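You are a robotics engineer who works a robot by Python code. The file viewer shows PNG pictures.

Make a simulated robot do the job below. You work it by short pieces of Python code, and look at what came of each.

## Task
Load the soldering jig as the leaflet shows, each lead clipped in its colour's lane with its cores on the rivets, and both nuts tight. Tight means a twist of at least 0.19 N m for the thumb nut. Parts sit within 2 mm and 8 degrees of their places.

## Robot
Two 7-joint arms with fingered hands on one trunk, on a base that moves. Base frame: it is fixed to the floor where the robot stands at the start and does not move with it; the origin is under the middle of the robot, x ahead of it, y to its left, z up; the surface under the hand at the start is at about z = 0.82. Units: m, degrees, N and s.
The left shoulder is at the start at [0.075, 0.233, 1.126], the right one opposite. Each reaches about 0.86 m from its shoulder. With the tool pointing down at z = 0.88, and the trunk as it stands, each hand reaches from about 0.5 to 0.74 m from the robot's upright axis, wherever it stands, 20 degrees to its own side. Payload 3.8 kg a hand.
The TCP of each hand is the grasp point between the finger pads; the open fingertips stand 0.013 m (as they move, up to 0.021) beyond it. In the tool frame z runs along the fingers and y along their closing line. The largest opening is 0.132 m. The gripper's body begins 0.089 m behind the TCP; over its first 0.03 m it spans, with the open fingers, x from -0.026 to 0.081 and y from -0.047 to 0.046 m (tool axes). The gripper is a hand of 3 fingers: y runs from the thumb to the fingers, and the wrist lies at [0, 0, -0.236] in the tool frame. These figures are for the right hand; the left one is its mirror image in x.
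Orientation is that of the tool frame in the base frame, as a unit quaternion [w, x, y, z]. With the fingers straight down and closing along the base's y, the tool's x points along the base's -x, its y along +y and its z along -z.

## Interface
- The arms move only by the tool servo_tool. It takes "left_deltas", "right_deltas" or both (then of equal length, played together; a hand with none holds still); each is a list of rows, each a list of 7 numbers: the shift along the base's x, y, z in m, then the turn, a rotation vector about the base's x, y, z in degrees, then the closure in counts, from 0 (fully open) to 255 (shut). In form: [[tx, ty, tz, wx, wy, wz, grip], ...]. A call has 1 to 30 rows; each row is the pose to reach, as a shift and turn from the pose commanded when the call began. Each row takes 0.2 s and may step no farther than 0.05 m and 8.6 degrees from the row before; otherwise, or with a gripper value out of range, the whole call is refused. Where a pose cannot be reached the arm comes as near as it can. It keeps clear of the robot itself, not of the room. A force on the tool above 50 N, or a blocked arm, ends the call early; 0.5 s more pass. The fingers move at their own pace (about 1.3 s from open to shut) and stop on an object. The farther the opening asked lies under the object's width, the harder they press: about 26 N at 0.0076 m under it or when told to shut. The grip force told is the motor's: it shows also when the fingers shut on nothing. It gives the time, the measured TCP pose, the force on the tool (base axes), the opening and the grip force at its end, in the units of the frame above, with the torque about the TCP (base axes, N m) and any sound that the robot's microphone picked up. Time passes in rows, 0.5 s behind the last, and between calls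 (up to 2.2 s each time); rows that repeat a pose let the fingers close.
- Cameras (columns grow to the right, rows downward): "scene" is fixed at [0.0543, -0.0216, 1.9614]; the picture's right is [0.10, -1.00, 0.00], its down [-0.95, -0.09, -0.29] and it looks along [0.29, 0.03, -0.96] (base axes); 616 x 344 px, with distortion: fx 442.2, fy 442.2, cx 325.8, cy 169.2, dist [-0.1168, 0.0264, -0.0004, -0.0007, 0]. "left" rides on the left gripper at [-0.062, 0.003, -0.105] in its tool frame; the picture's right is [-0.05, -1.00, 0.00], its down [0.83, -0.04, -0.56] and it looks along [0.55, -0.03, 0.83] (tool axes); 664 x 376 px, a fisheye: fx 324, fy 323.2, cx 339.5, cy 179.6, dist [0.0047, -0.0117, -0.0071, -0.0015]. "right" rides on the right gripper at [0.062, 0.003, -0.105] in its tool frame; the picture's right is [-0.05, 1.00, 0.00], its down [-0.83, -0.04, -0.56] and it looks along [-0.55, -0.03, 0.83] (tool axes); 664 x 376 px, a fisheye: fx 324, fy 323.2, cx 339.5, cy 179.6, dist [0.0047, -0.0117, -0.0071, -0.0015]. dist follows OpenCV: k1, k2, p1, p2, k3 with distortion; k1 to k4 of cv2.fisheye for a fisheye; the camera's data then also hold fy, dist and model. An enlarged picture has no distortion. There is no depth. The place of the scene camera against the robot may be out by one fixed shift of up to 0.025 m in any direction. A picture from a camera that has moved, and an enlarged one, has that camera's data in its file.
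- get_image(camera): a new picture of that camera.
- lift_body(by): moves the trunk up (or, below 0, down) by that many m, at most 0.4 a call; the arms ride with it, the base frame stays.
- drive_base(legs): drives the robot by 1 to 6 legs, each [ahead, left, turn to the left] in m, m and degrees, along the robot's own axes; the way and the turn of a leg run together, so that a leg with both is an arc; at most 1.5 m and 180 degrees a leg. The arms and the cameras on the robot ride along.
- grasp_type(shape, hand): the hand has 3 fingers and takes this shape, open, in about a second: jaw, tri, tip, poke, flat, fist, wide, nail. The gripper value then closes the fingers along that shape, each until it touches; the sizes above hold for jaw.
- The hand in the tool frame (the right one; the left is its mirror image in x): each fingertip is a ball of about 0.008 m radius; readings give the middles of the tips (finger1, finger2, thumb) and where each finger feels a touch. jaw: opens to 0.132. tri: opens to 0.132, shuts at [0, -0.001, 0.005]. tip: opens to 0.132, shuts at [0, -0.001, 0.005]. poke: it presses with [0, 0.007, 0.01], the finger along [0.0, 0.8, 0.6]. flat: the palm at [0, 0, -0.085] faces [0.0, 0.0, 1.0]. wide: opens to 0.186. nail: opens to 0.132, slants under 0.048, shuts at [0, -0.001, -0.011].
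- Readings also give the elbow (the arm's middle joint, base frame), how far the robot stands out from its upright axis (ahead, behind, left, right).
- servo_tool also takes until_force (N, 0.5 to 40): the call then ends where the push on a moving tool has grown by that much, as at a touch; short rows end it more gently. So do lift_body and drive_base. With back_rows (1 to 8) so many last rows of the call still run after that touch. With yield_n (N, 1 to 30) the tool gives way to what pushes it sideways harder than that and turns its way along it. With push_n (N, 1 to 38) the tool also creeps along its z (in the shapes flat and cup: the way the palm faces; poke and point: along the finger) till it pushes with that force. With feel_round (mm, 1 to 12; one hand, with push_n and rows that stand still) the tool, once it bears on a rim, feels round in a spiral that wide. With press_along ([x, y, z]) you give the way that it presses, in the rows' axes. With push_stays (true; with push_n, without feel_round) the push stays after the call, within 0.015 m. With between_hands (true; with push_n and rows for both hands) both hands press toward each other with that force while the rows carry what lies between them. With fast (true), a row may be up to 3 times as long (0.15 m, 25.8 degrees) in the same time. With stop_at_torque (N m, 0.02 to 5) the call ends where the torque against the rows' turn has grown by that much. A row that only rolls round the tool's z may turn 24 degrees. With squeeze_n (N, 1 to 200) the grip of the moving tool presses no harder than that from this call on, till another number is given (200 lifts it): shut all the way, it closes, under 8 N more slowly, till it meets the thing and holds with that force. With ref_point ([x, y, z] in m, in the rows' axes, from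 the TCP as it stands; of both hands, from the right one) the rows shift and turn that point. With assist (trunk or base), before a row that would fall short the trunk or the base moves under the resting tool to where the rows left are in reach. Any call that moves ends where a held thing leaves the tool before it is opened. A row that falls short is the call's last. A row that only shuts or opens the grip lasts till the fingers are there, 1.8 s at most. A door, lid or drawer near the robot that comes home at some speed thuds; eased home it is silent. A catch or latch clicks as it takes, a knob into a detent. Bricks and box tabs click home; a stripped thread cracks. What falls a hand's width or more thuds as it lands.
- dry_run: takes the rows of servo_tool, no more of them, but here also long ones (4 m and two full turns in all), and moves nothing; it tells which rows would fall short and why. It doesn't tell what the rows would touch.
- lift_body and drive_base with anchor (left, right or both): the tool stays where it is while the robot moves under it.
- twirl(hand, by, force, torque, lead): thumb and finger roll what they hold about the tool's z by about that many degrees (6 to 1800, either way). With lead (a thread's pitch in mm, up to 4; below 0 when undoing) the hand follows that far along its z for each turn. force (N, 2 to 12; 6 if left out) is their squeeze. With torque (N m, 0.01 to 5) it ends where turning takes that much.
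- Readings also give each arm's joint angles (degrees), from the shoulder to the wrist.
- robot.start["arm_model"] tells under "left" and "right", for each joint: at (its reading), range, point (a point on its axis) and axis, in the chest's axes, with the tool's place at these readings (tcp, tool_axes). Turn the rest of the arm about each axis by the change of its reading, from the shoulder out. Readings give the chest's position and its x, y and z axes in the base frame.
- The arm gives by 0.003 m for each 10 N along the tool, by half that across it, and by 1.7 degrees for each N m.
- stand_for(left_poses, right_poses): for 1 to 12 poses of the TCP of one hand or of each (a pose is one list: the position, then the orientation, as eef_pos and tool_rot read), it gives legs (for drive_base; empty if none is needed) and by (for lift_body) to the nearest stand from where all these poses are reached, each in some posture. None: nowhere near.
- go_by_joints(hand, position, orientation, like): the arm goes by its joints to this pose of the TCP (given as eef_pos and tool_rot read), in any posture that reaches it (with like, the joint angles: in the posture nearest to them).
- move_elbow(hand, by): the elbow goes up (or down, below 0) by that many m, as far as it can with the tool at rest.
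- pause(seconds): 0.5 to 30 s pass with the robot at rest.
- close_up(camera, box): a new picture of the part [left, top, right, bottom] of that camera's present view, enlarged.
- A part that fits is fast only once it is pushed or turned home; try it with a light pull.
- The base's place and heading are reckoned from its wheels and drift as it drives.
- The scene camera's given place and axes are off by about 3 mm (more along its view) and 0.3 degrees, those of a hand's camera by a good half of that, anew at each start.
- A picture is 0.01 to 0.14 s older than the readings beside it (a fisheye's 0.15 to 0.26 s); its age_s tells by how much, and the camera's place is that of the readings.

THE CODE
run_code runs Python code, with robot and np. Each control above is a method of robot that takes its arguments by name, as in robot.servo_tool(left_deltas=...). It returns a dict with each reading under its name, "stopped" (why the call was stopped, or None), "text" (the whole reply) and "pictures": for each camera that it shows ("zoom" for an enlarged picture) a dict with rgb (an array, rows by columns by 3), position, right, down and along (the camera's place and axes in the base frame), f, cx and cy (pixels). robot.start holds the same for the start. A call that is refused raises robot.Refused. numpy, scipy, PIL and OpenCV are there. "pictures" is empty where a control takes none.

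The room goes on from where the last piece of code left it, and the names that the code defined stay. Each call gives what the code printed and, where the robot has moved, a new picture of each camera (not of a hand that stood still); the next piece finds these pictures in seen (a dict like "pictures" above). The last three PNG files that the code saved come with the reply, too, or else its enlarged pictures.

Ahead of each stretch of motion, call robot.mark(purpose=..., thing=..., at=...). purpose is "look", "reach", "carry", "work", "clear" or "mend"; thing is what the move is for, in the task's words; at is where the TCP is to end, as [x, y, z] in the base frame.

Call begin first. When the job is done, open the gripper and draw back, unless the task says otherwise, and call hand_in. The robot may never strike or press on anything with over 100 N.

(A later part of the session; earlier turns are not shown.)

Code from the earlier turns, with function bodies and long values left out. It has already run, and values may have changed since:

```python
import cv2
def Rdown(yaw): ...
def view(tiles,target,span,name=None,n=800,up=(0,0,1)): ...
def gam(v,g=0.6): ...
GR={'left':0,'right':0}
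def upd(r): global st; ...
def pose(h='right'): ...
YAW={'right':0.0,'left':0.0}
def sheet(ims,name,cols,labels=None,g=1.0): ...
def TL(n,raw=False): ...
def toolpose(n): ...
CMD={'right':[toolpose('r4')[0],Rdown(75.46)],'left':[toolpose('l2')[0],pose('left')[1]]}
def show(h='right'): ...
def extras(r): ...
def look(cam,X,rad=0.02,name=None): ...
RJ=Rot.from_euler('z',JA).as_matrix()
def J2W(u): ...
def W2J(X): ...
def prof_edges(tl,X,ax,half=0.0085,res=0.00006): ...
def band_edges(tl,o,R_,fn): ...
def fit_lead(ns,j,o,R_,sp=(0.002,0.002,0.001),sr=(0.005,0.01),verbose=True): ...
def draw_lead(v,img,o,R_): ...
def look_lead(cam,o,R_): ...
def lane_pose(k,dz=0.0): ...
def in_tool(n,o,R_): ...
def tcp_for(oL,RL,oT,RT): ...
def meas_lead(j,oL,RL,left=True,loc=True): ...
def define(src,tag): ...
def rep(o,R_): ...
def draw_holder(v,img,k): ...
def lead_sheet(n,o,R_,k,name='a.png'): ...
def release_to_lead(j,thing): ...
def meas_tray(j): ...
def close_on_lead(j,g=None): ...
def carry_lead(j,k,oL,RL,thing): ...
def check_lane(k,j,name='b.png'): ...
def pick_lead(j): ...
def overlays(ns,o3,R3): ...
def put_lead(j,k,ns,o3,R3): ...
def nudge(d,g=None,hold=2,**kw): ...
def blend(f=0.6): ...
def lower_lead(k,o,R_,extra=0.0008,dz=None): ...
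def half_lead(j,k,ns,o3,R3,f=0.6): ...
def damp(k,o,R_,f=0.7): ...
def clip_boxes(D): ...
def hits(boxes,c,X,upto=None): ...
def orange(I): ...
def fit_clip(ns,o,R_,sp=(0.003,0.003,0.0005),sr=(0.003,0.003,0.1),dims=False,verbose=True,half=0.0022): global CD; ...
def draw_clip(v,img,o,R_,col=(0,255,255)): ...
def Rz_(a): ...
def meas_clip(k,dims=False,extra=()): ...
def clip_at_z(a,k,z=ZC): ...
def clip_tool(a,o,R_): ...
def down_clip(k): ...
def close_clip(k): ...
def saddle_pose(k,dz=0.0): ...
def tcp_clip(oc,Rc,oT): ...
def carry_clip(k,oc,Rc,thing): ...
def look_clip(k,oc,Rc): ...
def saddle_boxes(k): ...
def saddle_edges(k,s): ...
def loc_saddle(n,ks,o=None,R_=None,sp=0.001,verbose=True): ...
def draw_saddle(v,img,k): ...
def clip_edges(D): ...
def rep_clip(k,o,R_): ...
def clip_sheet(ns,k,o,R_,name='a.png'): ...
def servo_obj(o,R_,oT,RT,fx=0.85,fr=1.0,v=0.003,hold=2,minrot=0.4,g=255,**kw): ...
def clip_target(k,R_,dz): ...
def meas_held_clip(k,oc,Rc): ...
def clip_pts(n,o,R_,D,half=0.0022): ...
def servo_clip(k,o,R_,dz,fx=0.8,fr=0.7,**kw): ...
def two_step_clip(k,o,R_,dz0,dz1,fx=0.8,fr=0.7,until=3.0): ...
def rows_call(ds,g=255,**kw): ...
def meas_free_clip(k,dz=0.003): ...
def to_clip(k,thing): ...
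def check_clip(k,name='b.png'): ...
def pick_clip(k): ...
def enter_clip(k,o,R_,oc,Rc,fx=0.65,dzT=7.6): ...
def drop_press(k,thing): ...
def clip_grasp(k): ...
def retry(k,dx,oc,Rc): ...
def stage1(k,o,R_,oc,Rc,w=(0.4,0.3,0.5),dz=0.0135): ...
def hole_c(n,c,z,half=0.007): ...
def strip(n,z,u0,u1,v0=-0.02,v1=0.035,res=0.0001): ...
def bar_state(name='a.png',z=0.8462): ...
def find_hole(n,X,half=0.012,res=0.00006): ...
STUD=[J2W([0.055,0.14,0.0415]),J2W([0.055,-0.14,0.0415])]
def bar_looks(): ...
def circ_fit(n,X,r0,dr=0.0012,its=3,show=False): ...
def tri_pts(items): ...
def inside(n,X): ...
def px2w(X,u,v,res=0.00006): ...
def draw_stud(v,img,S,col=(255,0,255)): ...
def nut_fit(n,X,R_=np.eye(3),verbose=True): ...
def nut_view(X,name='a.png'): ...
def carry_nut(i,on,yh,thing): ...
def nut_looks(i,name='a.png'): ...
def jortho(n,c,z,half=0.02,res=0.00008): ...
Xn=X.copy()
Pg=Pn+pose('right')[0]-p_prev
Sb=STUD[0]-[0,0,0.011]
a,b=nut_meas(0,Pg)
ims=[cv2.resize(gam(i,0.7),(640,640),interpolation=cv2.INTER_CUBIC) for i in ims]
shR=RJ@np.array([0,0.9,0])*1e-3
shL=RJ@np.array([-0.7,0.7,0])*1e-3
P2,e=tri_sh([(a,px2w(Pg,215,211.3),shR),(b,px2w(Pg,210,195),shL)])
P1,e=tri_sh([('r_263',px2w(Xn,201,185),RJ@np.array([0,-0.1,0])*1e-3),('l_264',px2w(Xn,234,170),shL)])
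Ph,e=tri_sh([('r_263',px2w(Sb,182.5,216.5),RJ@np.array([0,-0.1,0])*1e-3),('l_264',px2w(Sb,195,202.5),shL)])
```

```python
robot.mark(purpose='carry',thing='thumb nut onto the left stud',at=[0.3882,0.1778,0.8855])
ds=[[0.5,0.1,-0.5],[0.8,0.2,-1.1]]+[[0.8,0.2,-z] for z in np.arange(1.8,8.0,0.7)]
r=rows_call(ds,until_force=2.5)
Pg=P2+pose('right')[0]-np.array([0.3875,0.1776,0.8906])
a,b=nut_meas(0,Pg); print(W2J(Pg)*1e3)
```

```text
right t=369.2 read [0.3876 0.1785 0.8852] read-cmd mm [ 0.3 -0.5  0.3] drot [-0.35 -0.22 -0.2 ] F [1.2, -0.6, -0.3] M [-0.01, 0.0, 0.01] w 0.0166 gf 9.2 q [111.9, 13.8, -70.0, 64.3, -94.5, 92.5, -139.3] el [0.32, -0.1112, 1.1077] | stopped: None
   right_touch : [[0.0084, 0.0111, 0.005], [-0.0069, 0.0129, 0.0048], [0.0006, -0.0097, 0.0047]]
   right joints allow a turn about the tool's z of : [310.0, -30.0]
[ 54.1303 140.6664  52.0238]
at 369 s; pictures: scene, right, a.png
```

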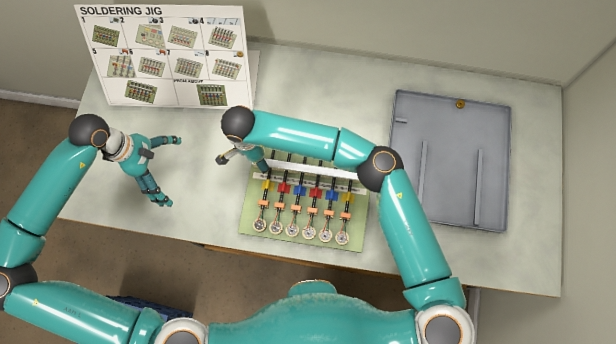

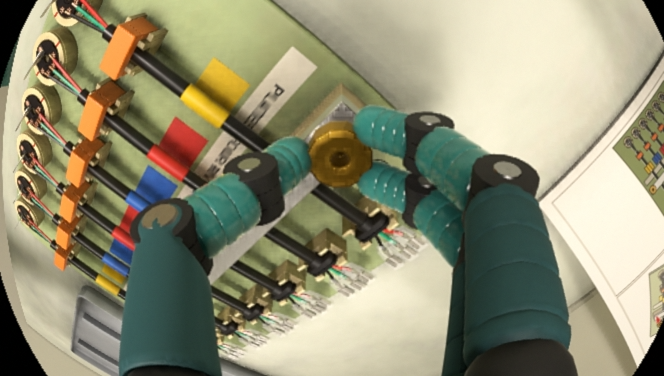

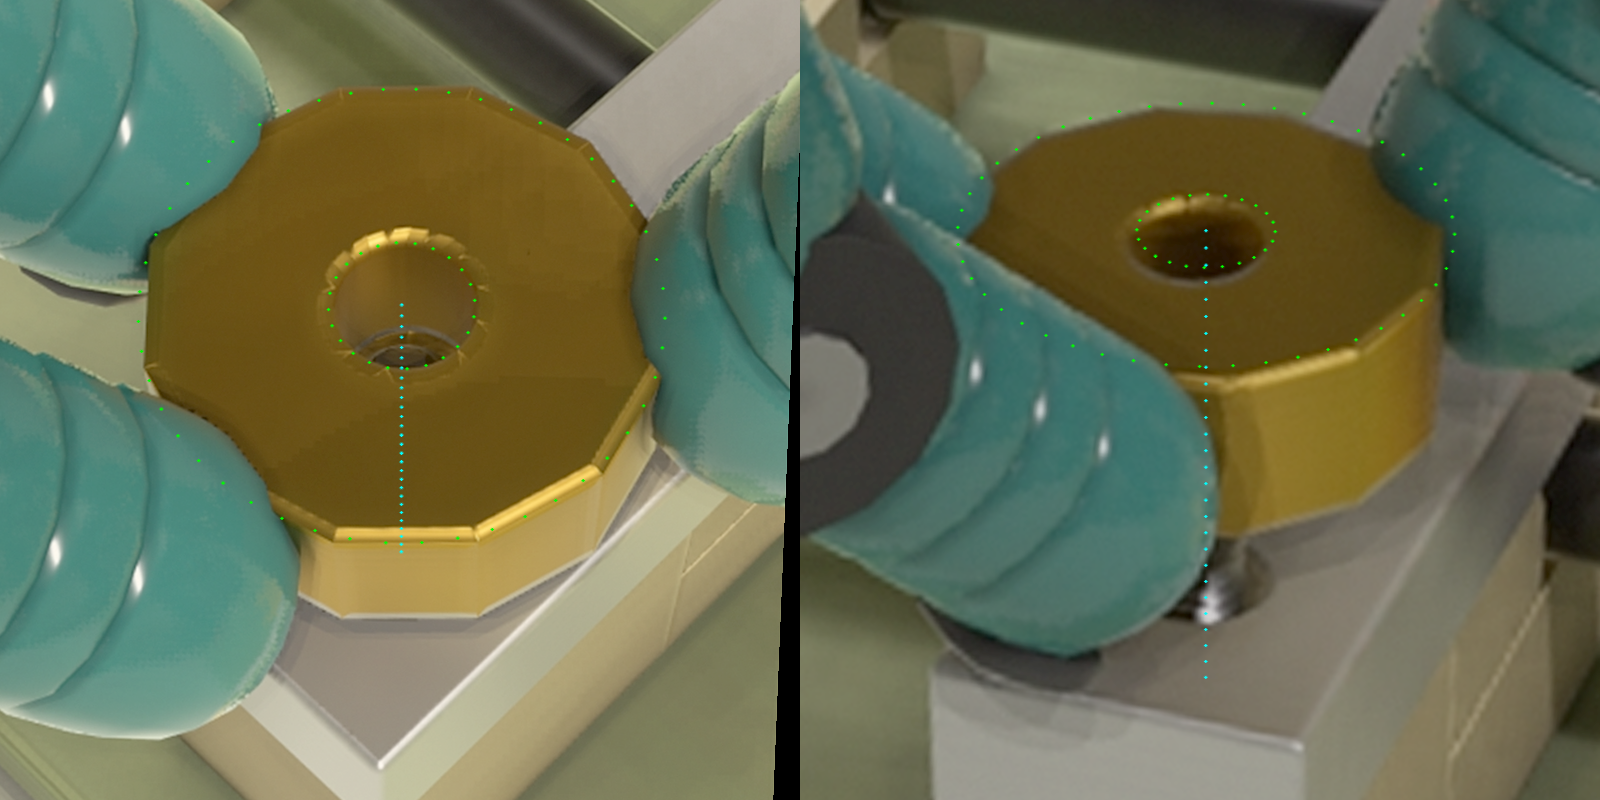

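```python
p_b=pose('right')[0].copy(); Pg0=Pg.copy()
r=rows_call([[0,0,-z] for z in np.arange(0.6,5.5,0.6)],until_force=2.5)
Pg=Pg0+pose('right')[0]-p_b
a,b=nut_meas(0,Pg); print(W2J(Pg)*1e3)
```

```text
right t=370.9 read [0.3878 0.1789 0.8824] read-cmd mm [ 0.5 -0.1  2.9] drot [-0.35 -0.22 -0.1 ] F [0.2, -0.1, -1.3] M [-0.03, -0.01, 0.02] w 0.0175 gf 9.3 q [111.6, 13.8, -70.2, 64.2, -94.7, 92.3, -139.4] el [0.3201, -0.1139, 1.1067] | stopped: stopped in row 6 (right hand): the force on the tool changed by as much as was asked; the commanded pose now lies on the row's line, as far along as the tool got
   right_touch : [[0.0075, 0.0101, 0.0051], [-0.0064, 0.0122, 0.0054], [0.0009, -0.0094, 0.0041]]
   right joints allow a turn about the tool's z of : [310.0, -30.0]
   stopped in row 6 (right hand) : the force on the tool changed by as much as was asked; the commanded pose now lies on the row's line, as far along as the tool got
[ 54.305  141.0781  49.2238]
at 371 s; pictures: scene, a.png
```

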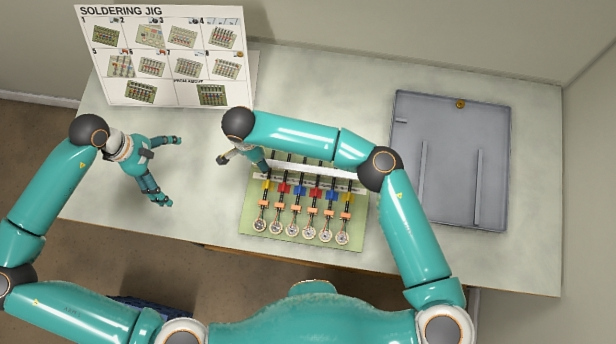

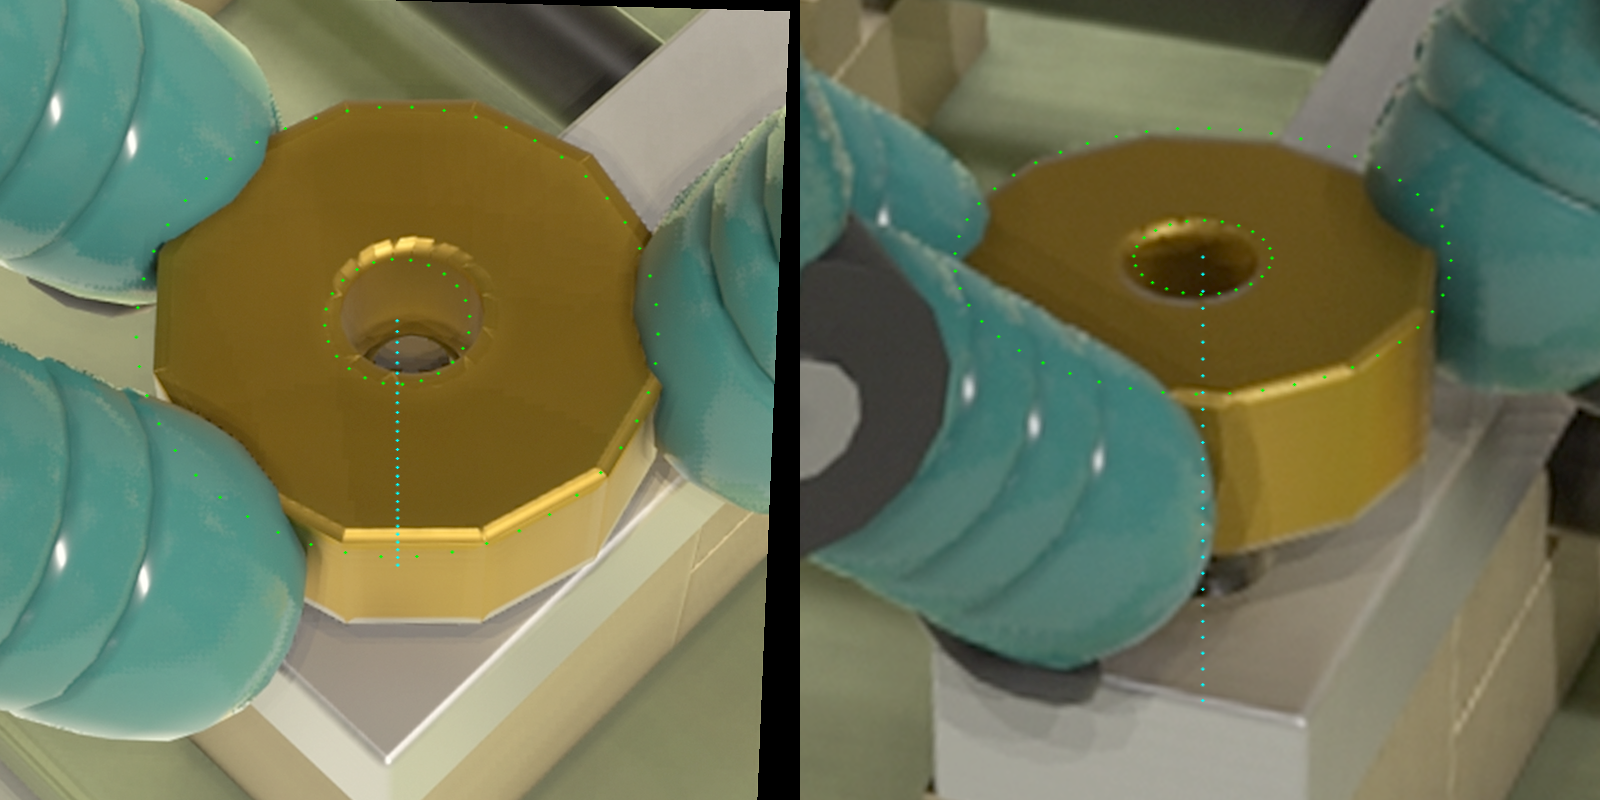

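```python
on=np.array([0,0.0022,0.0])
p,Rt=pose('right'); ref=Rt.apply(on); ref[2]=0
rows=[[0,0,0,0,0,0,255]]+[[0,0,0,0,0,-float(t),255] for t in [10,28]+list(np.arange(50,271,22))+[280]]
try:
    d=robot.dry_run(right_deltas=rows,ref_point=[float(x) for x in ref]); print(d['text'])
except Exception as e: print('ERR',e)
print(rows, ref)
```

```text
every row is in reach
right fingertips at the last pose, as now bent (base frame): [[0.372, 0.184, 0.877], [0.392, 0.198, 0.877], [0.399, 0.164, 0.878]]
[[0, 0, 0, 0, 0, 0, 255], [0, 0, 0, 0, 0, -10.0, 255], [0, 0, 0, 0, 0, -28.0, 255], [0, 0, 0, 0, 0, -50.0, 255], [0, 0, 0, 0, 0, -72.0, 255], [0, 0, 0, 0, 0, -94.0, 255], [0, 0, 0, 0, 0, -116.0, 255], [0, 0, 0, 0, 0, -138.0, 255], [0, 0, 0, 0, 0, -160.0, 255], [0, 0, 0, 0, 0, -182.0, 255], [0, 0, 0, 0, 0, -204.0, 255], [0, 0, 0, 0, 0, -226.0, 255], [0, 0, 0, 0, 0, -248.0, 255], [0, 0, 0, 0, 0, -270.0, 255], [0, 0, 0, 0, 0, -280.0, 255]] [0.0016 0.0015 0.    ]
at 371 s; pictures: scene
```

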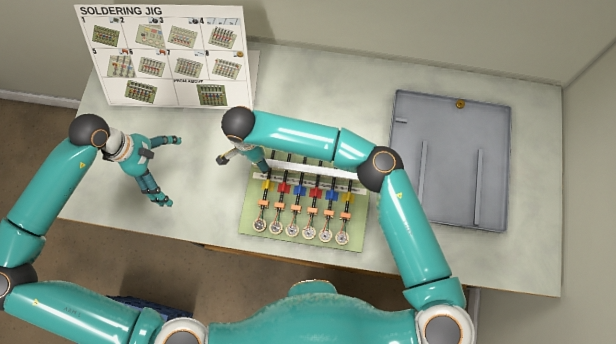

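```python
robot.mark(purpose='work',thing='start the left thumb nut on its thread',at=[0.3880,0.1790,0.8815])
l_before=b
try:
    r=upd(robot.servo_tool(right_deltas=rows,ref_point=[float(x) for x in ref],push_n=2.5,stop_at_torque=0.15))
    print(r['text'])
except robot.Refused as e: print('REFUSED',e)
```

```text
time_s: 374.7
left_eef_pos: [0.3102, 0.3553, 0.9835]
left_tool_rot: [-0.124, -0.694, 0.698, -0.121]
left_force: [0.0, 1.1, -0.3]
left_moment: [0.01, 0.02, 0.0]
left_grip_width: 0.1323
left_grasp_force: 0.1
left_shape: jaw
left_fingertips: [[-0.0116, 0.0741, 0.0045], [0.0118, 0.0734, 0.0055], [0.0, -0.0748, 0.0043]]
left_joint angles: [107.6, 96.4, -78.4, 103.5, -56.6, 82.0, 20.6]
left_elbow: [0.0261, 0.5196, 1.2025]
right_eef_pos: [0.3901, 0.1781, 0.8803]
right_tool_rot: [0.001, -0.277, 0.961, 0.002]
right_force: [0.7, -1.5, 2.2]
right_moment: [0.02, -0.03, 0.04]
right_grip_width: 0.0175
right_grasp_force: 8.8
right_shape: tip
right_fingertips: [[0.0117, 0.014, 0.0047], [-0.0115, 0.016, 0.0042], [0.0, -0.0179, 0.0035]]
right_touch: [[0.008, 0.0099, 0.005], [-0.0067, 0.0111, 0.0036], [0.0, -0.0107, 0.0036]]
right_joint angles: [108.7, 12.4, -65.0, 63.2, -99.7, 95.6, 139.4]
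right_elbow: [0.318, -0.1114, 1.0908]
right joints allow a turn about the tool's z of: [30.0, -310.0]
trunk travel left (down, up): [-0.409, 0.072]
robot x, y, heading: [-0.085, -0.0276, 9.5]
stands out: [0.551, 0.28, 0.596, 0.311]
chest position: [-0.0594, -0.0217, 1.1108]
chest axes: [[0.9116, 0.1478, -0.3835], [-0.1599, 0.9871, 0.0001], [0.3786, 0.0612, 0.9235]]
at 375 s; pictures: scene, right
```

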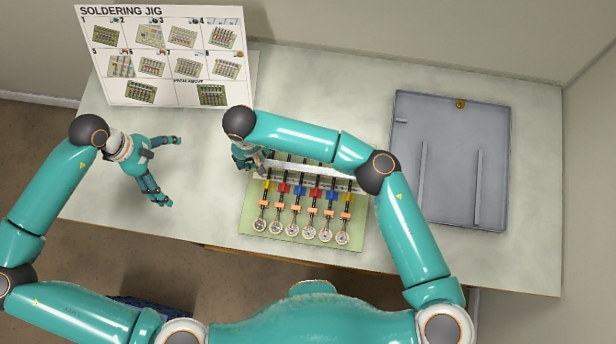

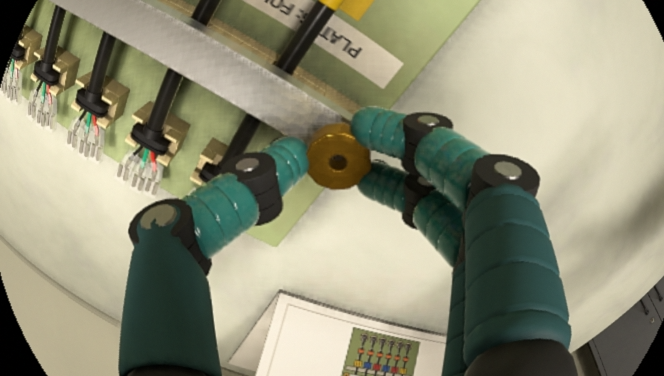

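```python
YAW['right']=32.0; CMD['right']=[pose('right')[0].copy(),Rdown(32.0)]
define('''
def side(i,names,zc=0.042,span=0.045,n=750,name='a.png',g=0.7):
    ims=[]
    C=J2W(np.array([0.055,(0.14,-0.14)[i],zc]))
    for nm in names:
        v=view(TL(nm),C,span,n=n); img=np.ascontiguousarray(gam(v['rgb'],g))
        for z in np.arange(0.030,0.0561,0.001):
            Xz=J2W(np.array([0.055,(0.14,-0.14)[i],z])); d=Xz-v['position']; u=v['cx']+v['f']*(d@v['right'])/(d@v['along']); w=v['cy']+v['f']*(d@v['down'])/(d@v['along'])
            k=int(round(z*1e3)); L=8 if k%5==0 else 3
            cv2.line(img,(int(u)-L,int(round(w))),(int(u)+L,int(round(w))),(0,255,255),1)
            if k%5==0: cv2.putText(img,str(k),(int(u)+10,int(w)+4),0,0.4,(0,255,255),1)
        cv2.putText(img,nm,(5,15),0,0.5,(255,255,0),1); ims.append(img)
    sheet(ims,name,min(3,len(ims)))
def lsnap(i,cam='left'):
    n=look(cam,J2W(np.array([0.055,(0.14,-0.14)[i],0.042])),0.03)
    if cam=='left': SC[n]=LOFF.copy()
    return n
''','side')
b=lsnap(0); a=lsnap(0,'right')
side(0,[l_before,b,a],n=620)
```

```text
at 375 s; pictures: a.png
```

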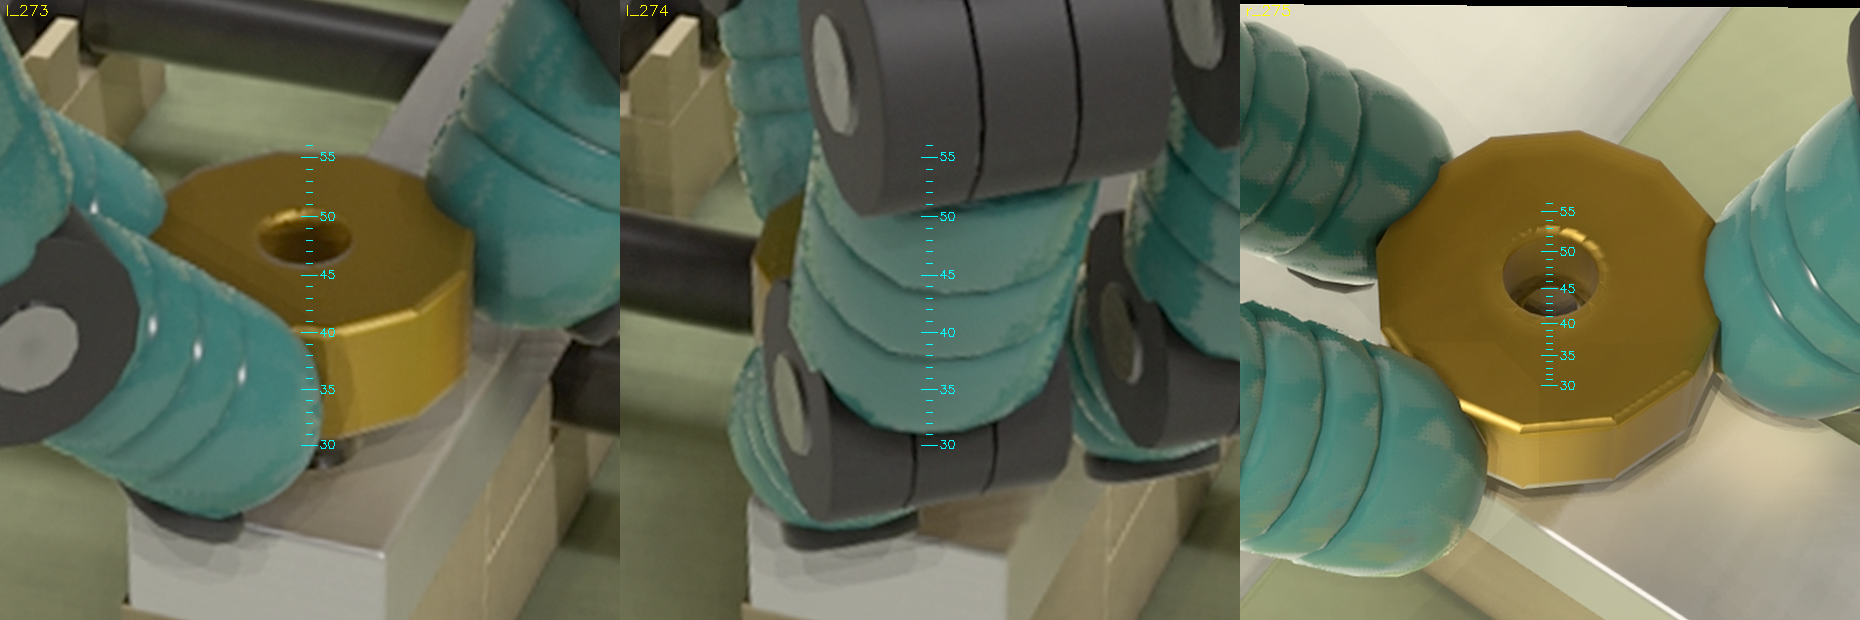

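```python
def tview(n,span=0.016,N=700):
    p,Rt=toolpose(n); X=p+Rt@np.array([0,0.0022,0.001]); c=TL(n)[0]['position']
    return gam(view(TL(n),X,span,n=N)['rgb'],0.6)
a2=look('right',pose('right')[0],0.012)
sheet([tview('r_270'),tview('r_272'),tview(a2)],'a.png',3)
print([ (n,toolpose(n)[0]) for n in ('r_270','r_272',a2)])
```

```text
[('r_270', array([0.3875, 0.1782, 0.8854])), ('r_272', array([0.3876, 0.1781, 0.8825])), ('r_276', array([0.39  , 0.1778, 0.8802]))]
at 375 s; pictures: none, as the robot has not moved
```

```python
import os; print(os.getcwd())
sheet([tview('r_270',N=620),tview('r_272',N=620),tview(a2,N=620)],'b.png',3)
```

```text
/workdir/runs/start0
at 375 s; pictures: b.png
```

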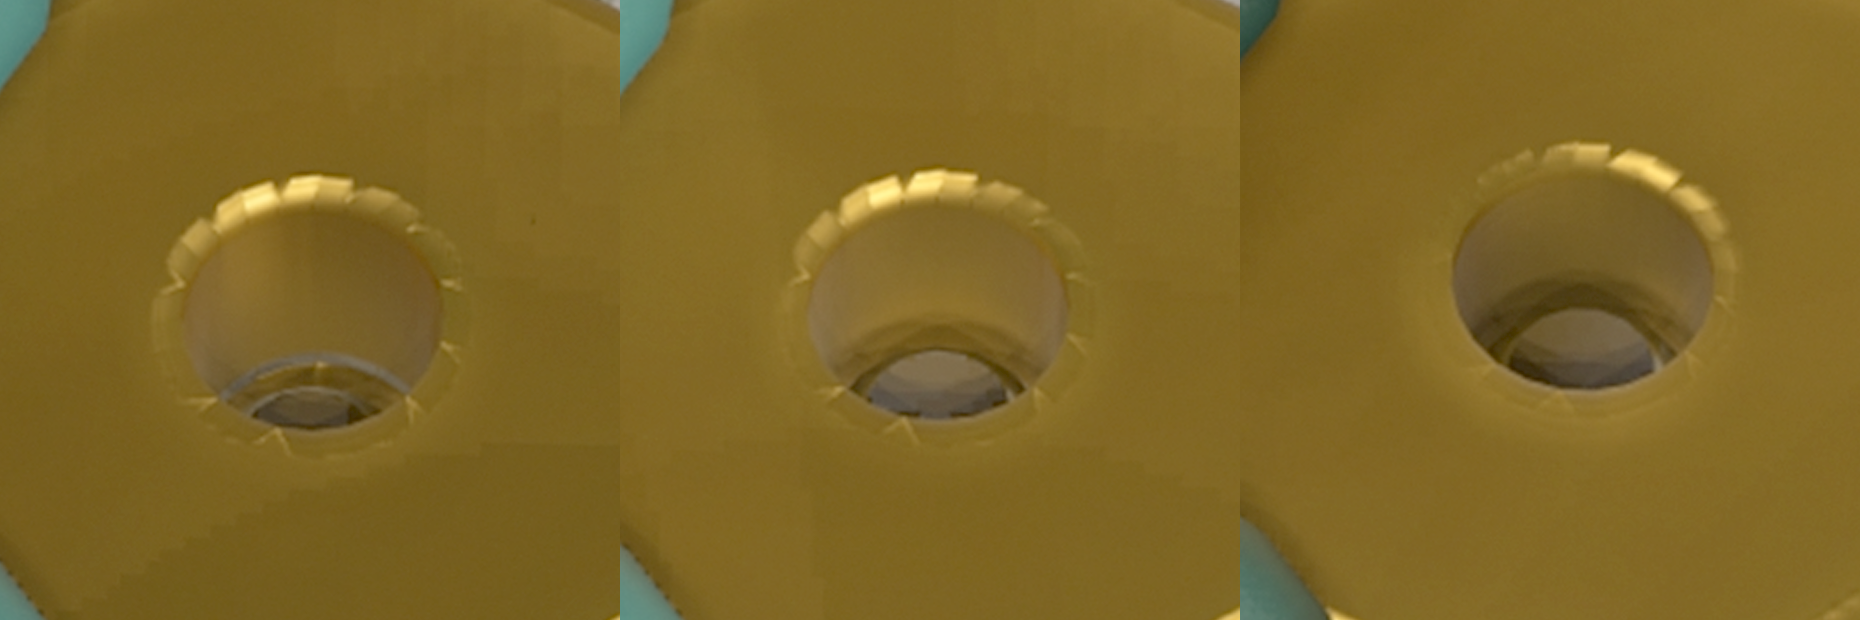

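```python
robot.mark(purpose='work',thing='run the left thumb nut down',at=[0.3895,0.1794,0.8815])
p=pose('right')[0]; T=np.array([0.3895,0.1794,0.8832]); d=T-p
rows=[[0,0,0,0,0,0,199]]+[[*map(float,d*f),0,0,float(54*t),199] for f,t in [(0.5,0.1),(0.85,0.255),(1,0.41),(1,0.565),(1,0.72),(1,0.875),(1,1),(1,1)]]
r=upd(robot.servo_tool(right_deltas=rows)); GR['right']=199; YAW['right']=86.0; CMD['right']=[T.copy(),Rdown(86.0)]; show(); extras(r)
b=lsnap(0); a=lsnap(0,'right'); side(0,[l_before,b,a],n=620)
```

```text
right t=377.3 read [0.39   0.1795 0.8833] read-cmd mm [0.5 0.1 0.1] drot [-0.08 -0.08 -0.27] F [-0.2, -0.2, -1.1] M [0.0, 0.0, 0.0] w 0.0284 gf 0.1 q [110.2, 12.8, -67.2, 63.0, -97.2, 94.3, 85.4] el [0.3181, -0.108, 1.0972] | stopped: None
   right joints allow a turn about the tool's z of : [90.0, -250.0]
at 377 s; pictures: scene, right, a.png
```

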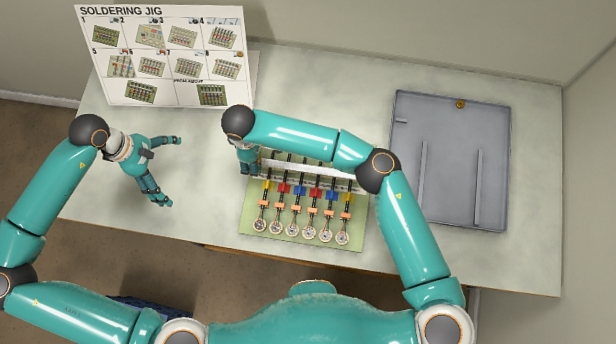

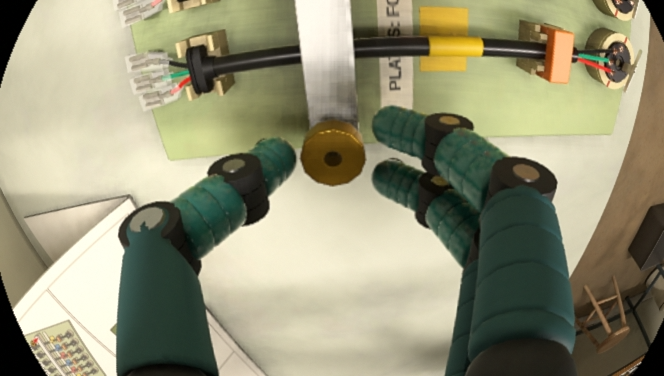

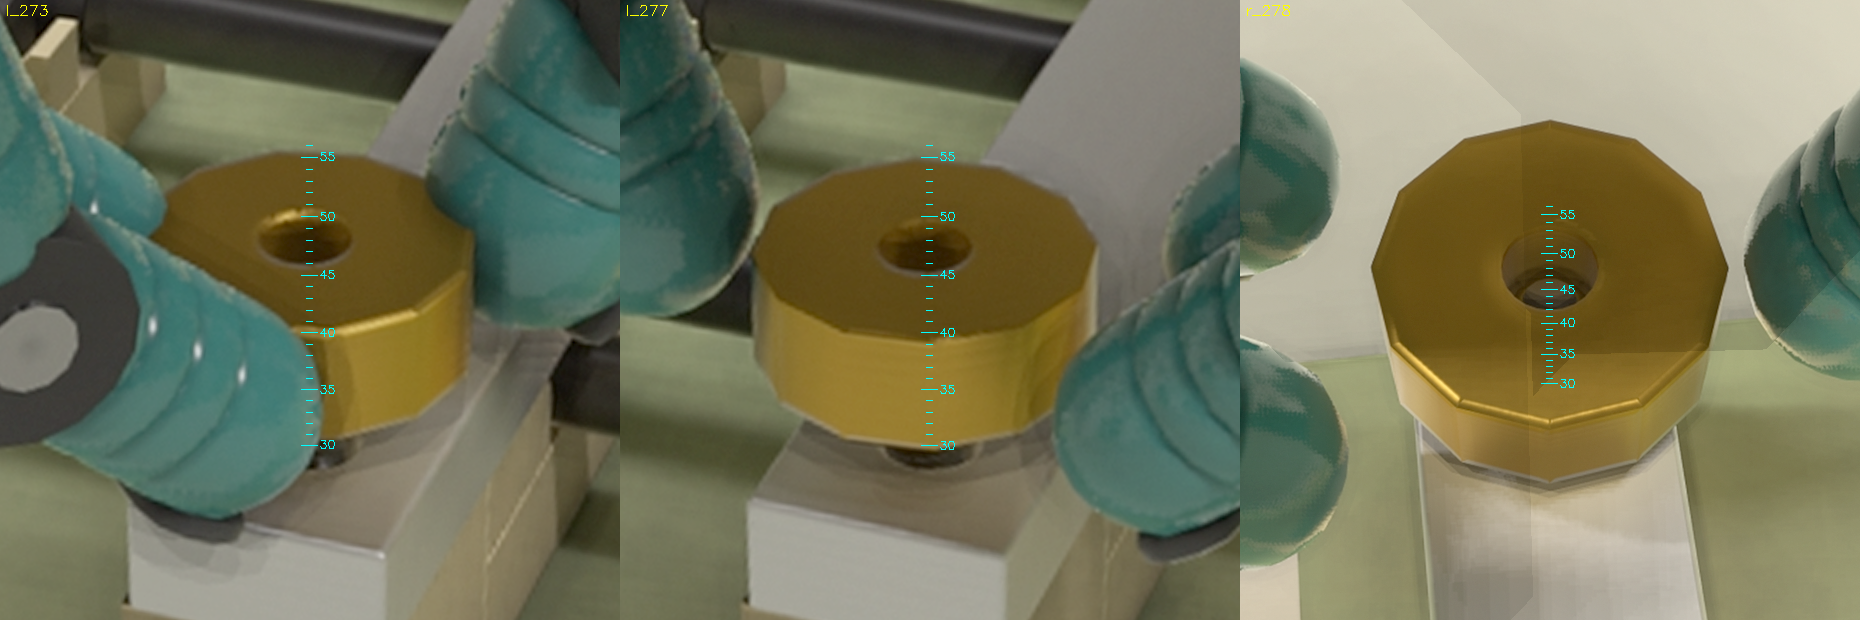

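```python
l_prev=b
r=upd(robot.twirl(hand='right',by=720,force=6,torque=0.12,lead=1.0)); print(r['text'])
b=lsnap(0); a=lsnap(0,'right'); side(0,[l_prev,b,a],n=620,name='b.png')
```

```text
time_s: 424.9
left_eef_pos: [0.3102, 0.3554, 0.9834]
left_tool_rot: [-0.124, -0.694, 0.698, -0.121]
left_force: [0.7, -0.3, 0.1]
left_mean force: [0.04, 0.17, 0.02]
left_moment: [0.04, -0.02, -0.02]
left_grip_width: 0.1323
left_grasp_force: 0.0
left_shape: jaw
left_fingertips: [[-0.0116, 0.0741, 0.0045], [0.0118, 0.0734, 0.0055], [0.0, -0.0748, 0.0043]]
left_joint angles: [107.6, 96.4, -78.4, 103.5, -56.6, 82.0, 20.6]
left_elbow: [0.0261, 0.5196, 1.2025]
right_eef_pos: [0.3919, 0.1793, 0.8798]
right_tool_rot: [0.005, -0.684, 0.73, 0.0]
right_force: [-0.3, -0.6, -0.1]
right_mean force: [-0.21, 0.13, 0.07]
right_moment: [0.0, -0.03, -0.01]
right_grip_width: 0.0264
right_grasp_force: 0.0
right_shape: tip
right_fingertips: [[0.012, 0.0213, 0.0051], [-0.0114, 0.0213, 0.0046], [0.0, -0.0224, 0.0035]]
right_joint angles: [114.2, 14.3, -75.0, 63.2, -90.0, 88.9, 85.9]
right_elbow: [0.3175, -0.1106, 1.1221]
trunk travel left (down, up): [-0.409, 0.072]
robot x, y, heading: [-0.085, -0.0276, 9.5]
stands out: [0.571, 0.28, 0.596, 0.31]
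chest position: [-0.0594, -0.0216, 1.1108]
chest axes: [[0.9116, 0.1477, -0.3836], [-0.1599, 0.9871, 0.0], [0.3786, 0.0613, 0.9235]]
fingers rolled: 720.0
strokes: 5
at 425 s; pictures: scene, b.png
```

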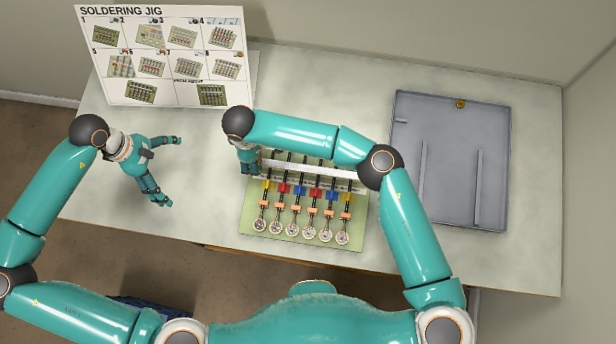

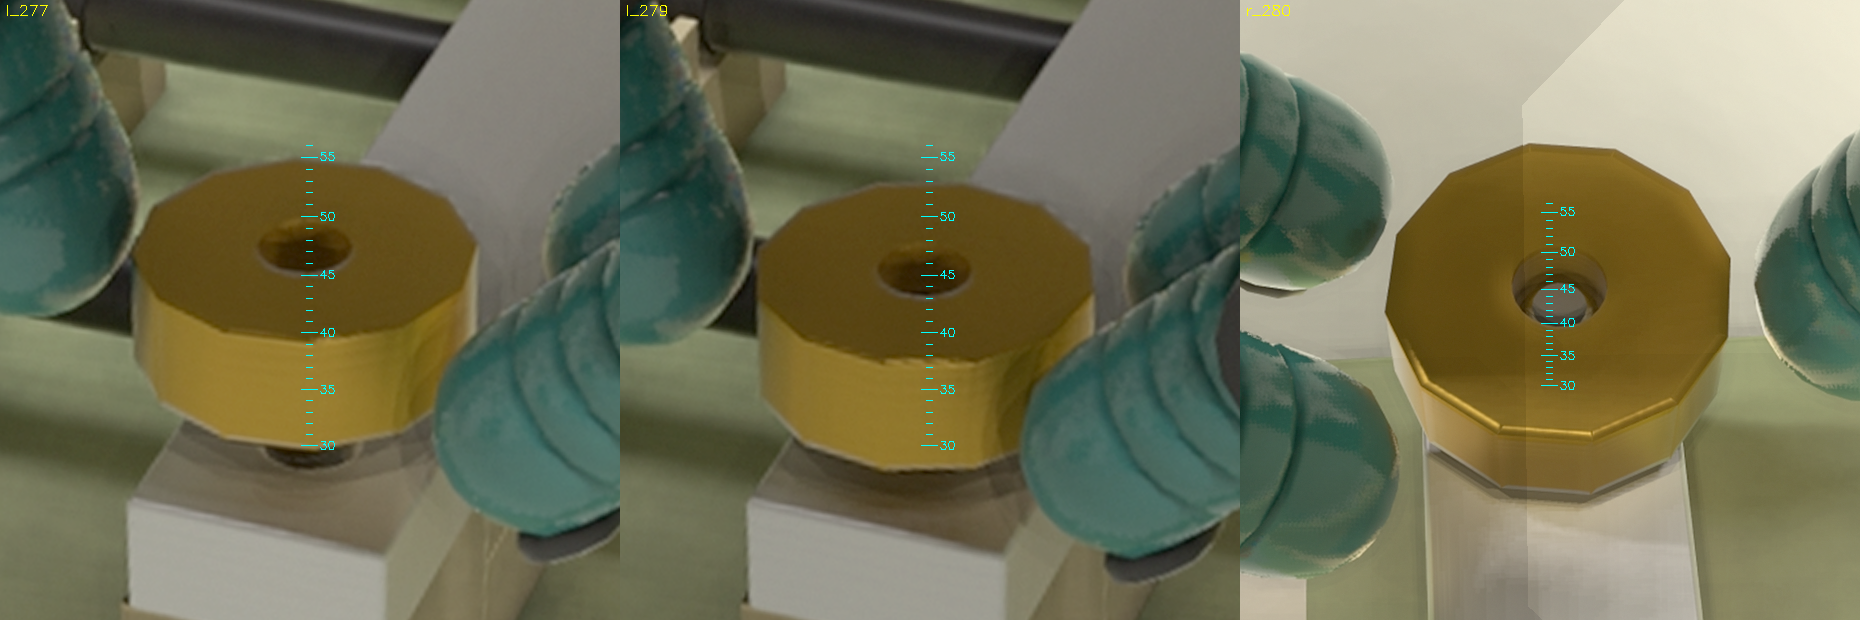

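```python
define('''
def ease_angles(tot,step=23.0):
    s=np.sign(tot); T=abs(tot); n=int(np.ceil(T/step))+1
    w=np.ones(n); w[0]=w[-1]=0.5
    return [float(s*x) for x in np.cumsum(w)/w.sum()*T]
def yaw_now():
    y=pose('right')[1].apply([0,1,0]); a=np.degrees(np.arctan2(-y[0],y[1])); return a+360*round((YAW['right']-a)/360)
def wrist(dyaw,g,dz=0.0,dxy=(0,0),ony=0.0018,first=None,step=23.0,hold=0,**kw):
    Rt=pose('right')[1]; ref=Rt.apply([0,ony,0]); ref[2]=0
    rows=[] if first is None else [[0,0,0,0,0,0,first]]
    rows+=[[dxy[0]*t/dyaw,dxy[1]*t/dyaw,dz*t/dyaw,0,0,t,g] for t in ease_angles(dyaw,step)]
    rows+=[rows[-1]]*hold
    rows=[[float(x) for x in r_[:6]]+[int(r_[6])] for r_ in rows]
    r=upd(robot.servo_tool(right_deltas=rows,ref_point=[float(x) for x in ref],**kw)); GR['right']=g
    y0=YAW['right']; YAW['right']=y0+dyaw
    if r['stopped']:
        YAW['right']=y0+dyaw/2; YAW['right']=yaw_now()
    CMD['right']=[pose('right')[0].copy(),Rdown(YAW['right'])]; show(); extras(r)
    p,Rt=pose('right'); print('   yaw',round(YAW['right'],1),'axis',(p+Rt.apply([0,ony,0])).round(4),'h',round((p[2]-ZB)*1e3,1),'tips',r['right_fingertips'])
    return r
''','wrist')
YAW['right']=86.0
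r=wrist(244,195,dz=0.0003,dxy=(-0.0003,0))
```

```text
right t=427.9 read [0.3871 0.1766 0.8793] read-cmd mm [0. 0. 0.] drot [ 0.1  -0.5  -0.09] F [0.4, 0.0, -0.9] M [0.01, 0.01, 0.03] w 0.0308 gf 0.1 q [114.4, 14.4, -75.3, 63.8, -89.7, 89.2, -157.5] el [0.3189, -0.112, 1.1217] | stopped: None
   right joints allow a turn about the tool's z of : [330.0, -10.0]
   yaw 330.0 axis [0.388  0.1782 0.8793] h 46.5 tips [[0.0119, 0.0241, 0.0055], [-0.0121, 0.0237, 0.0048], [0.0001, -0.0246, 0.0033]]
at 428 s; pictures: scene, right
```

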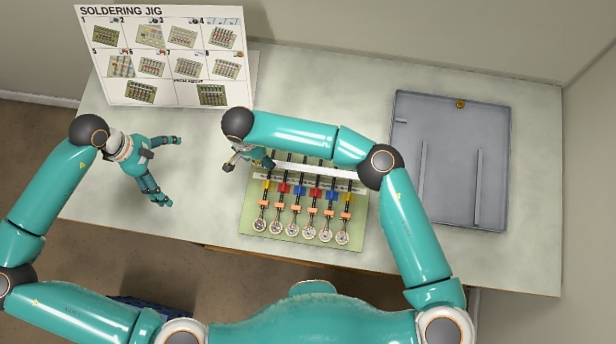

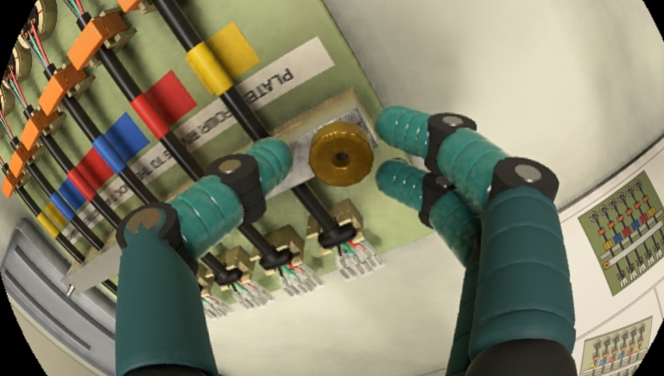

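```python
b=lsnap(0); a=lsnap(0,'right')
define('''
def nut_in_tool(n,i,ztop):
    X=J2W(np.array([0.055,(0.14,-0.14)[i],ztop]))
    Xc,r_,e=circ_fit(n,X,0.0118,0.002,its=4); p,Rt=toolpose(n)
    print(n,'nut centre',Xc.round(4),'r %.1f e %.2f'%(r_*1e3,e),'in tool',(Rt.T@(Xc-p)*1e3).round(1),'tool',p.round(4))
    im=ortho(TL(n),(X[0]-0.02,X[0]+0.02),(X[1]-0.02,X[1]+0.02),X[2],res=0.0000645,grid=0.005,marks=[Xc,p]+list(circ(Xc,np.eye(3),r_,12)))
    return Xc,np.array(im)
''','nit')
Xc,im=nut_in_tool(a,0,0.0457)
C=J2W(np.array([0.055,0.135,0.038]))
sheet([im,gam(view(TL(b),C,0.06,n=620)['rgb'],0.7)],'a.png',2)
```

```text
r_282 nut centre [0.3899 0.1789 0.8785] r 12.0 e 0.17 in tool [-0.8  2.6  2.1] tool [0.3879 0.1771 0.8806]
at 428 s; pictures: a.png
```

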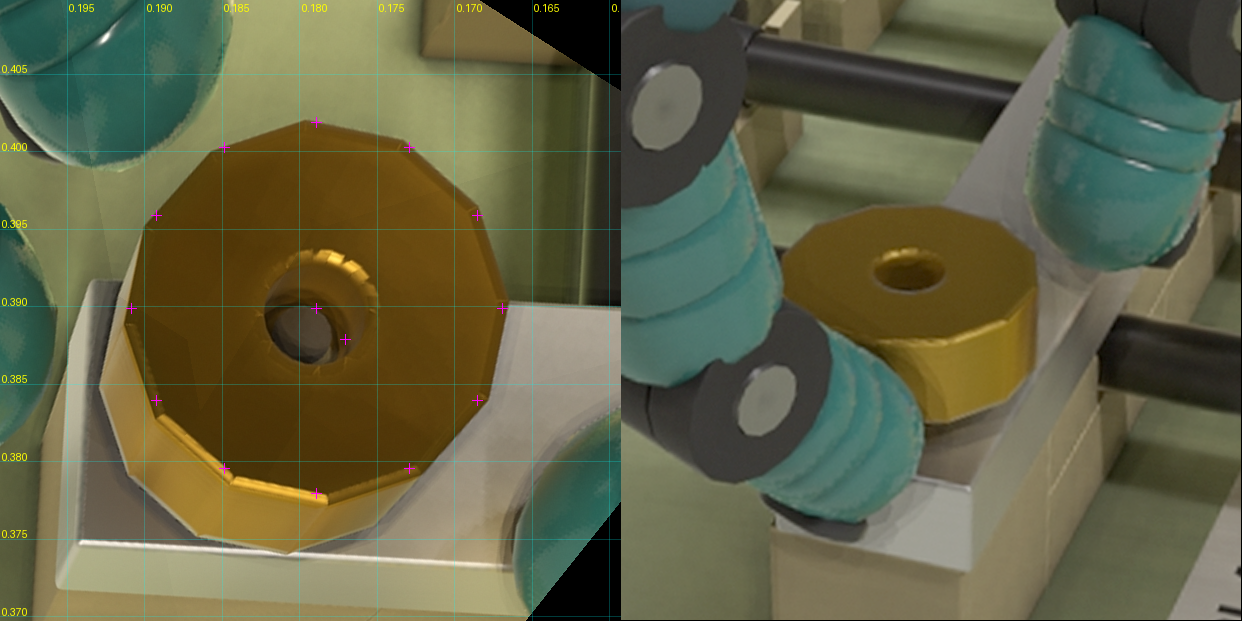

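```python
r=wrist(-320,255,dz=-0.0006,dxy=(0.0005,0.0),ony=0.0023,first=255,squeeze_n=8,stop_at_torque=0.1)
```

```text
right t=431.9 read [0.3886 0.1769 0.879 ] read-cmd mm [0. 0. 0.] drot [0.23 0.02 0.02] F [-2.1, -1.6, 0.2] M [0.02, -0.02, 0.07] w 0.0161 gf 7.7 q [115.0, 14.6, -76.4, 63.4, -88.5, 88.6, 162.4] el [0.3184, -0.1121, 1.1257] | stopped: None
   right_touch : [[0.0072, 0.0098, 0.0051], [-0.0075, 0.0119, 0.0048], [-0.001, -0.0098, 0.0042]]
   right joints allow a turn about the tool's z of : [10.0, -330.0]
   yaw 10.0 axis [0.3882 0.1792 0.879 ] h 46.2 tips [[0.0117, 0.0151, 0.0051], [-0.0118, 0.0162, 0.005], [-0.0007, -0.0179, 0.0035]]
at 432 s; pictures: scene, right
```

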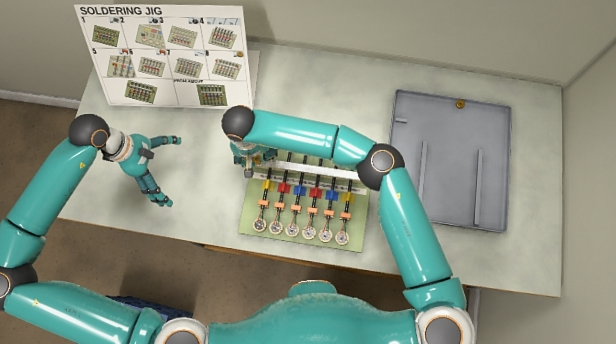

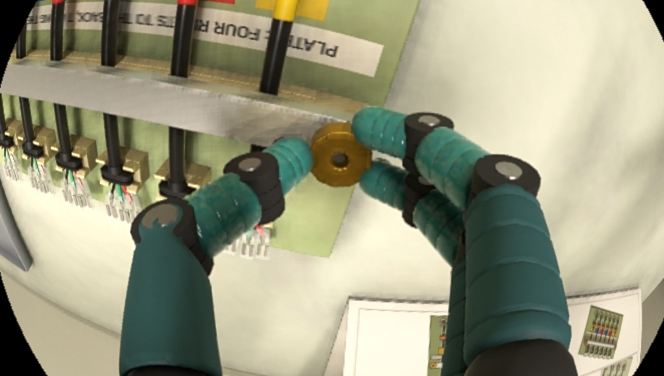

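```python
l_prev=b
r=wrist(320,195,dz=0.0002,ony=0.0023,first=195)
b=lsnap(0); a=lsnap(0,'right')
Xc,im=nut_in_tool(a,0,0.0448)
side(0,[l_prev,b],n=620,name='b.png')
```

```text
right t=436.4 read [0.3889 0.1782 0.8798] read-cmd mm [0. 0. 0.] drot [-0.17 -0.19 -0.34] F [0.0, -0.2, 0.0] M [-0.02, 0.01, 0.04] w 0.0308 gf 0.1 q [114.6, 14.8, -75.6, 64.3, -89.5, 88.8, -157.5] el [0.319, -0.1146, 1.1209] | stopped: None
   right joints allow a turn about the tool's z of : [330.0, -10.0]
   yaw 330.0 axis [0.39   0.1802 0.8798] h 47.0 tips [[0.0119, 0.0238, 0.0048], [-0.0119, 0.0244, 0.0057], [-0.0003, -0.024, 0.0045]]
r_284 nut centre [0.3897 0.1798 0.8776] r 12.0 e 0.19 in tool [0.2 2.5 2.9] tool [0.3886 0.1776 0.8804]
at 436 s; pictures: scene, right, b.png
```

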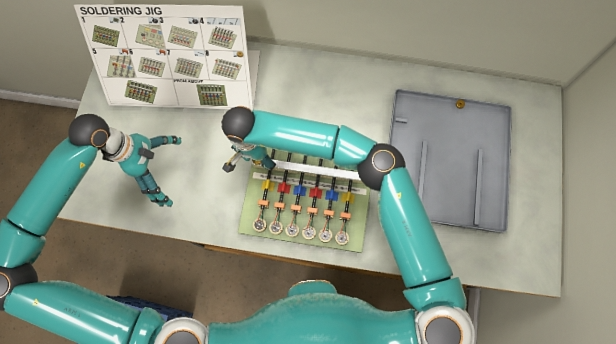

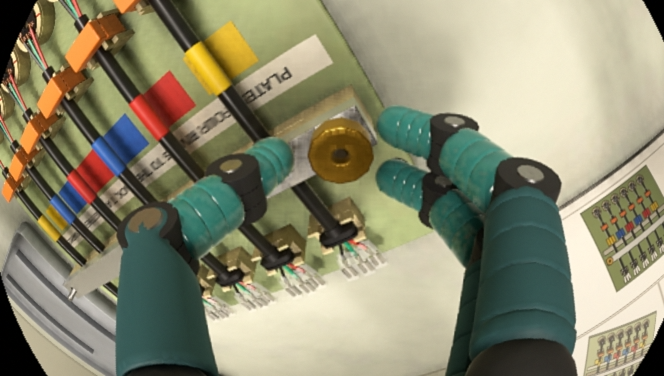

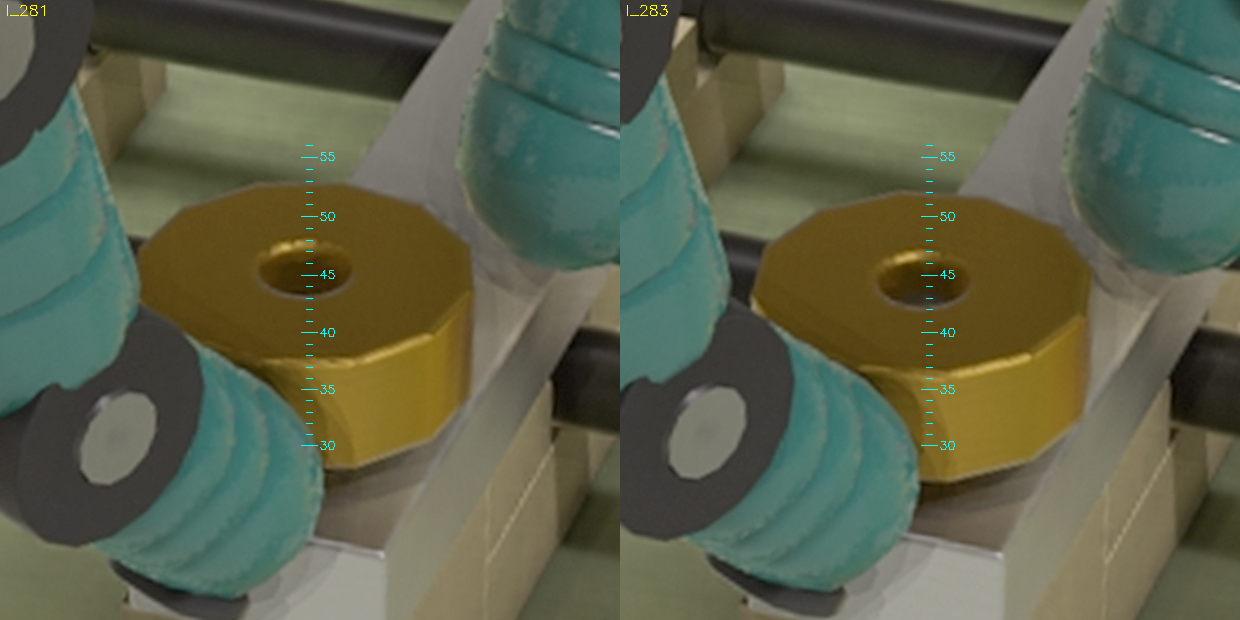

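```python
r=wrist(-320,255,dz=-0.0008,ony=0.0023,first=255,squeeze_n=8,stop_at_torque=0.1)
if not r['stopped']:
    l_prev=b
    r=wrist(320,195,dz=0.0,ony=0.0023,first=195)
    b=lsnap(0); a=lsnap(0,'right')
    Xc,im=nut_in_tool(a,0,0.0439)
    side(0,[l_prev,b],n=620,name='a.png')
```

```text
right t=439.8 read [0.3912 0.1815 0.8796] read-cmd mm [0. 0. 0.] drot [ 0.28 -0.2  -0.  ] F [1.8, 1.2, 0.4] M [0.01, 0.01, 0.05] w 0.0147 gf 8.4 q [115.6, 14.1, -77.0, 62.1, -87.8, 87.7, 62.1] el [0.3185, -0.1079, 1.1267] | stopped: stopped in row 12 (right hand): the torque grew by the amount asked; the commanded pose is now the measured one
   right_touch : [[0.0102, 0.0123, 0.0046], [-0.0068, 0.01, 0.0041], [-0.0001, -0.0099, 0.004]]
   right joints allow a turn about the tool's z of : [110.0, -230.0]
   stopped in row 12 (right hand) : the torque grew by the amount asked; the commanded pose is now the measured one
   yaw 109.5 axis [0.389  0.1807 0.8796] h 46.8 tips [[0.0115, 0.0174, 0.0054], [-0.0117, 0.0141, 0.0053], [0.0002, -0.0161, 0.0038]]
at 440 s; pictures: scene, right
```

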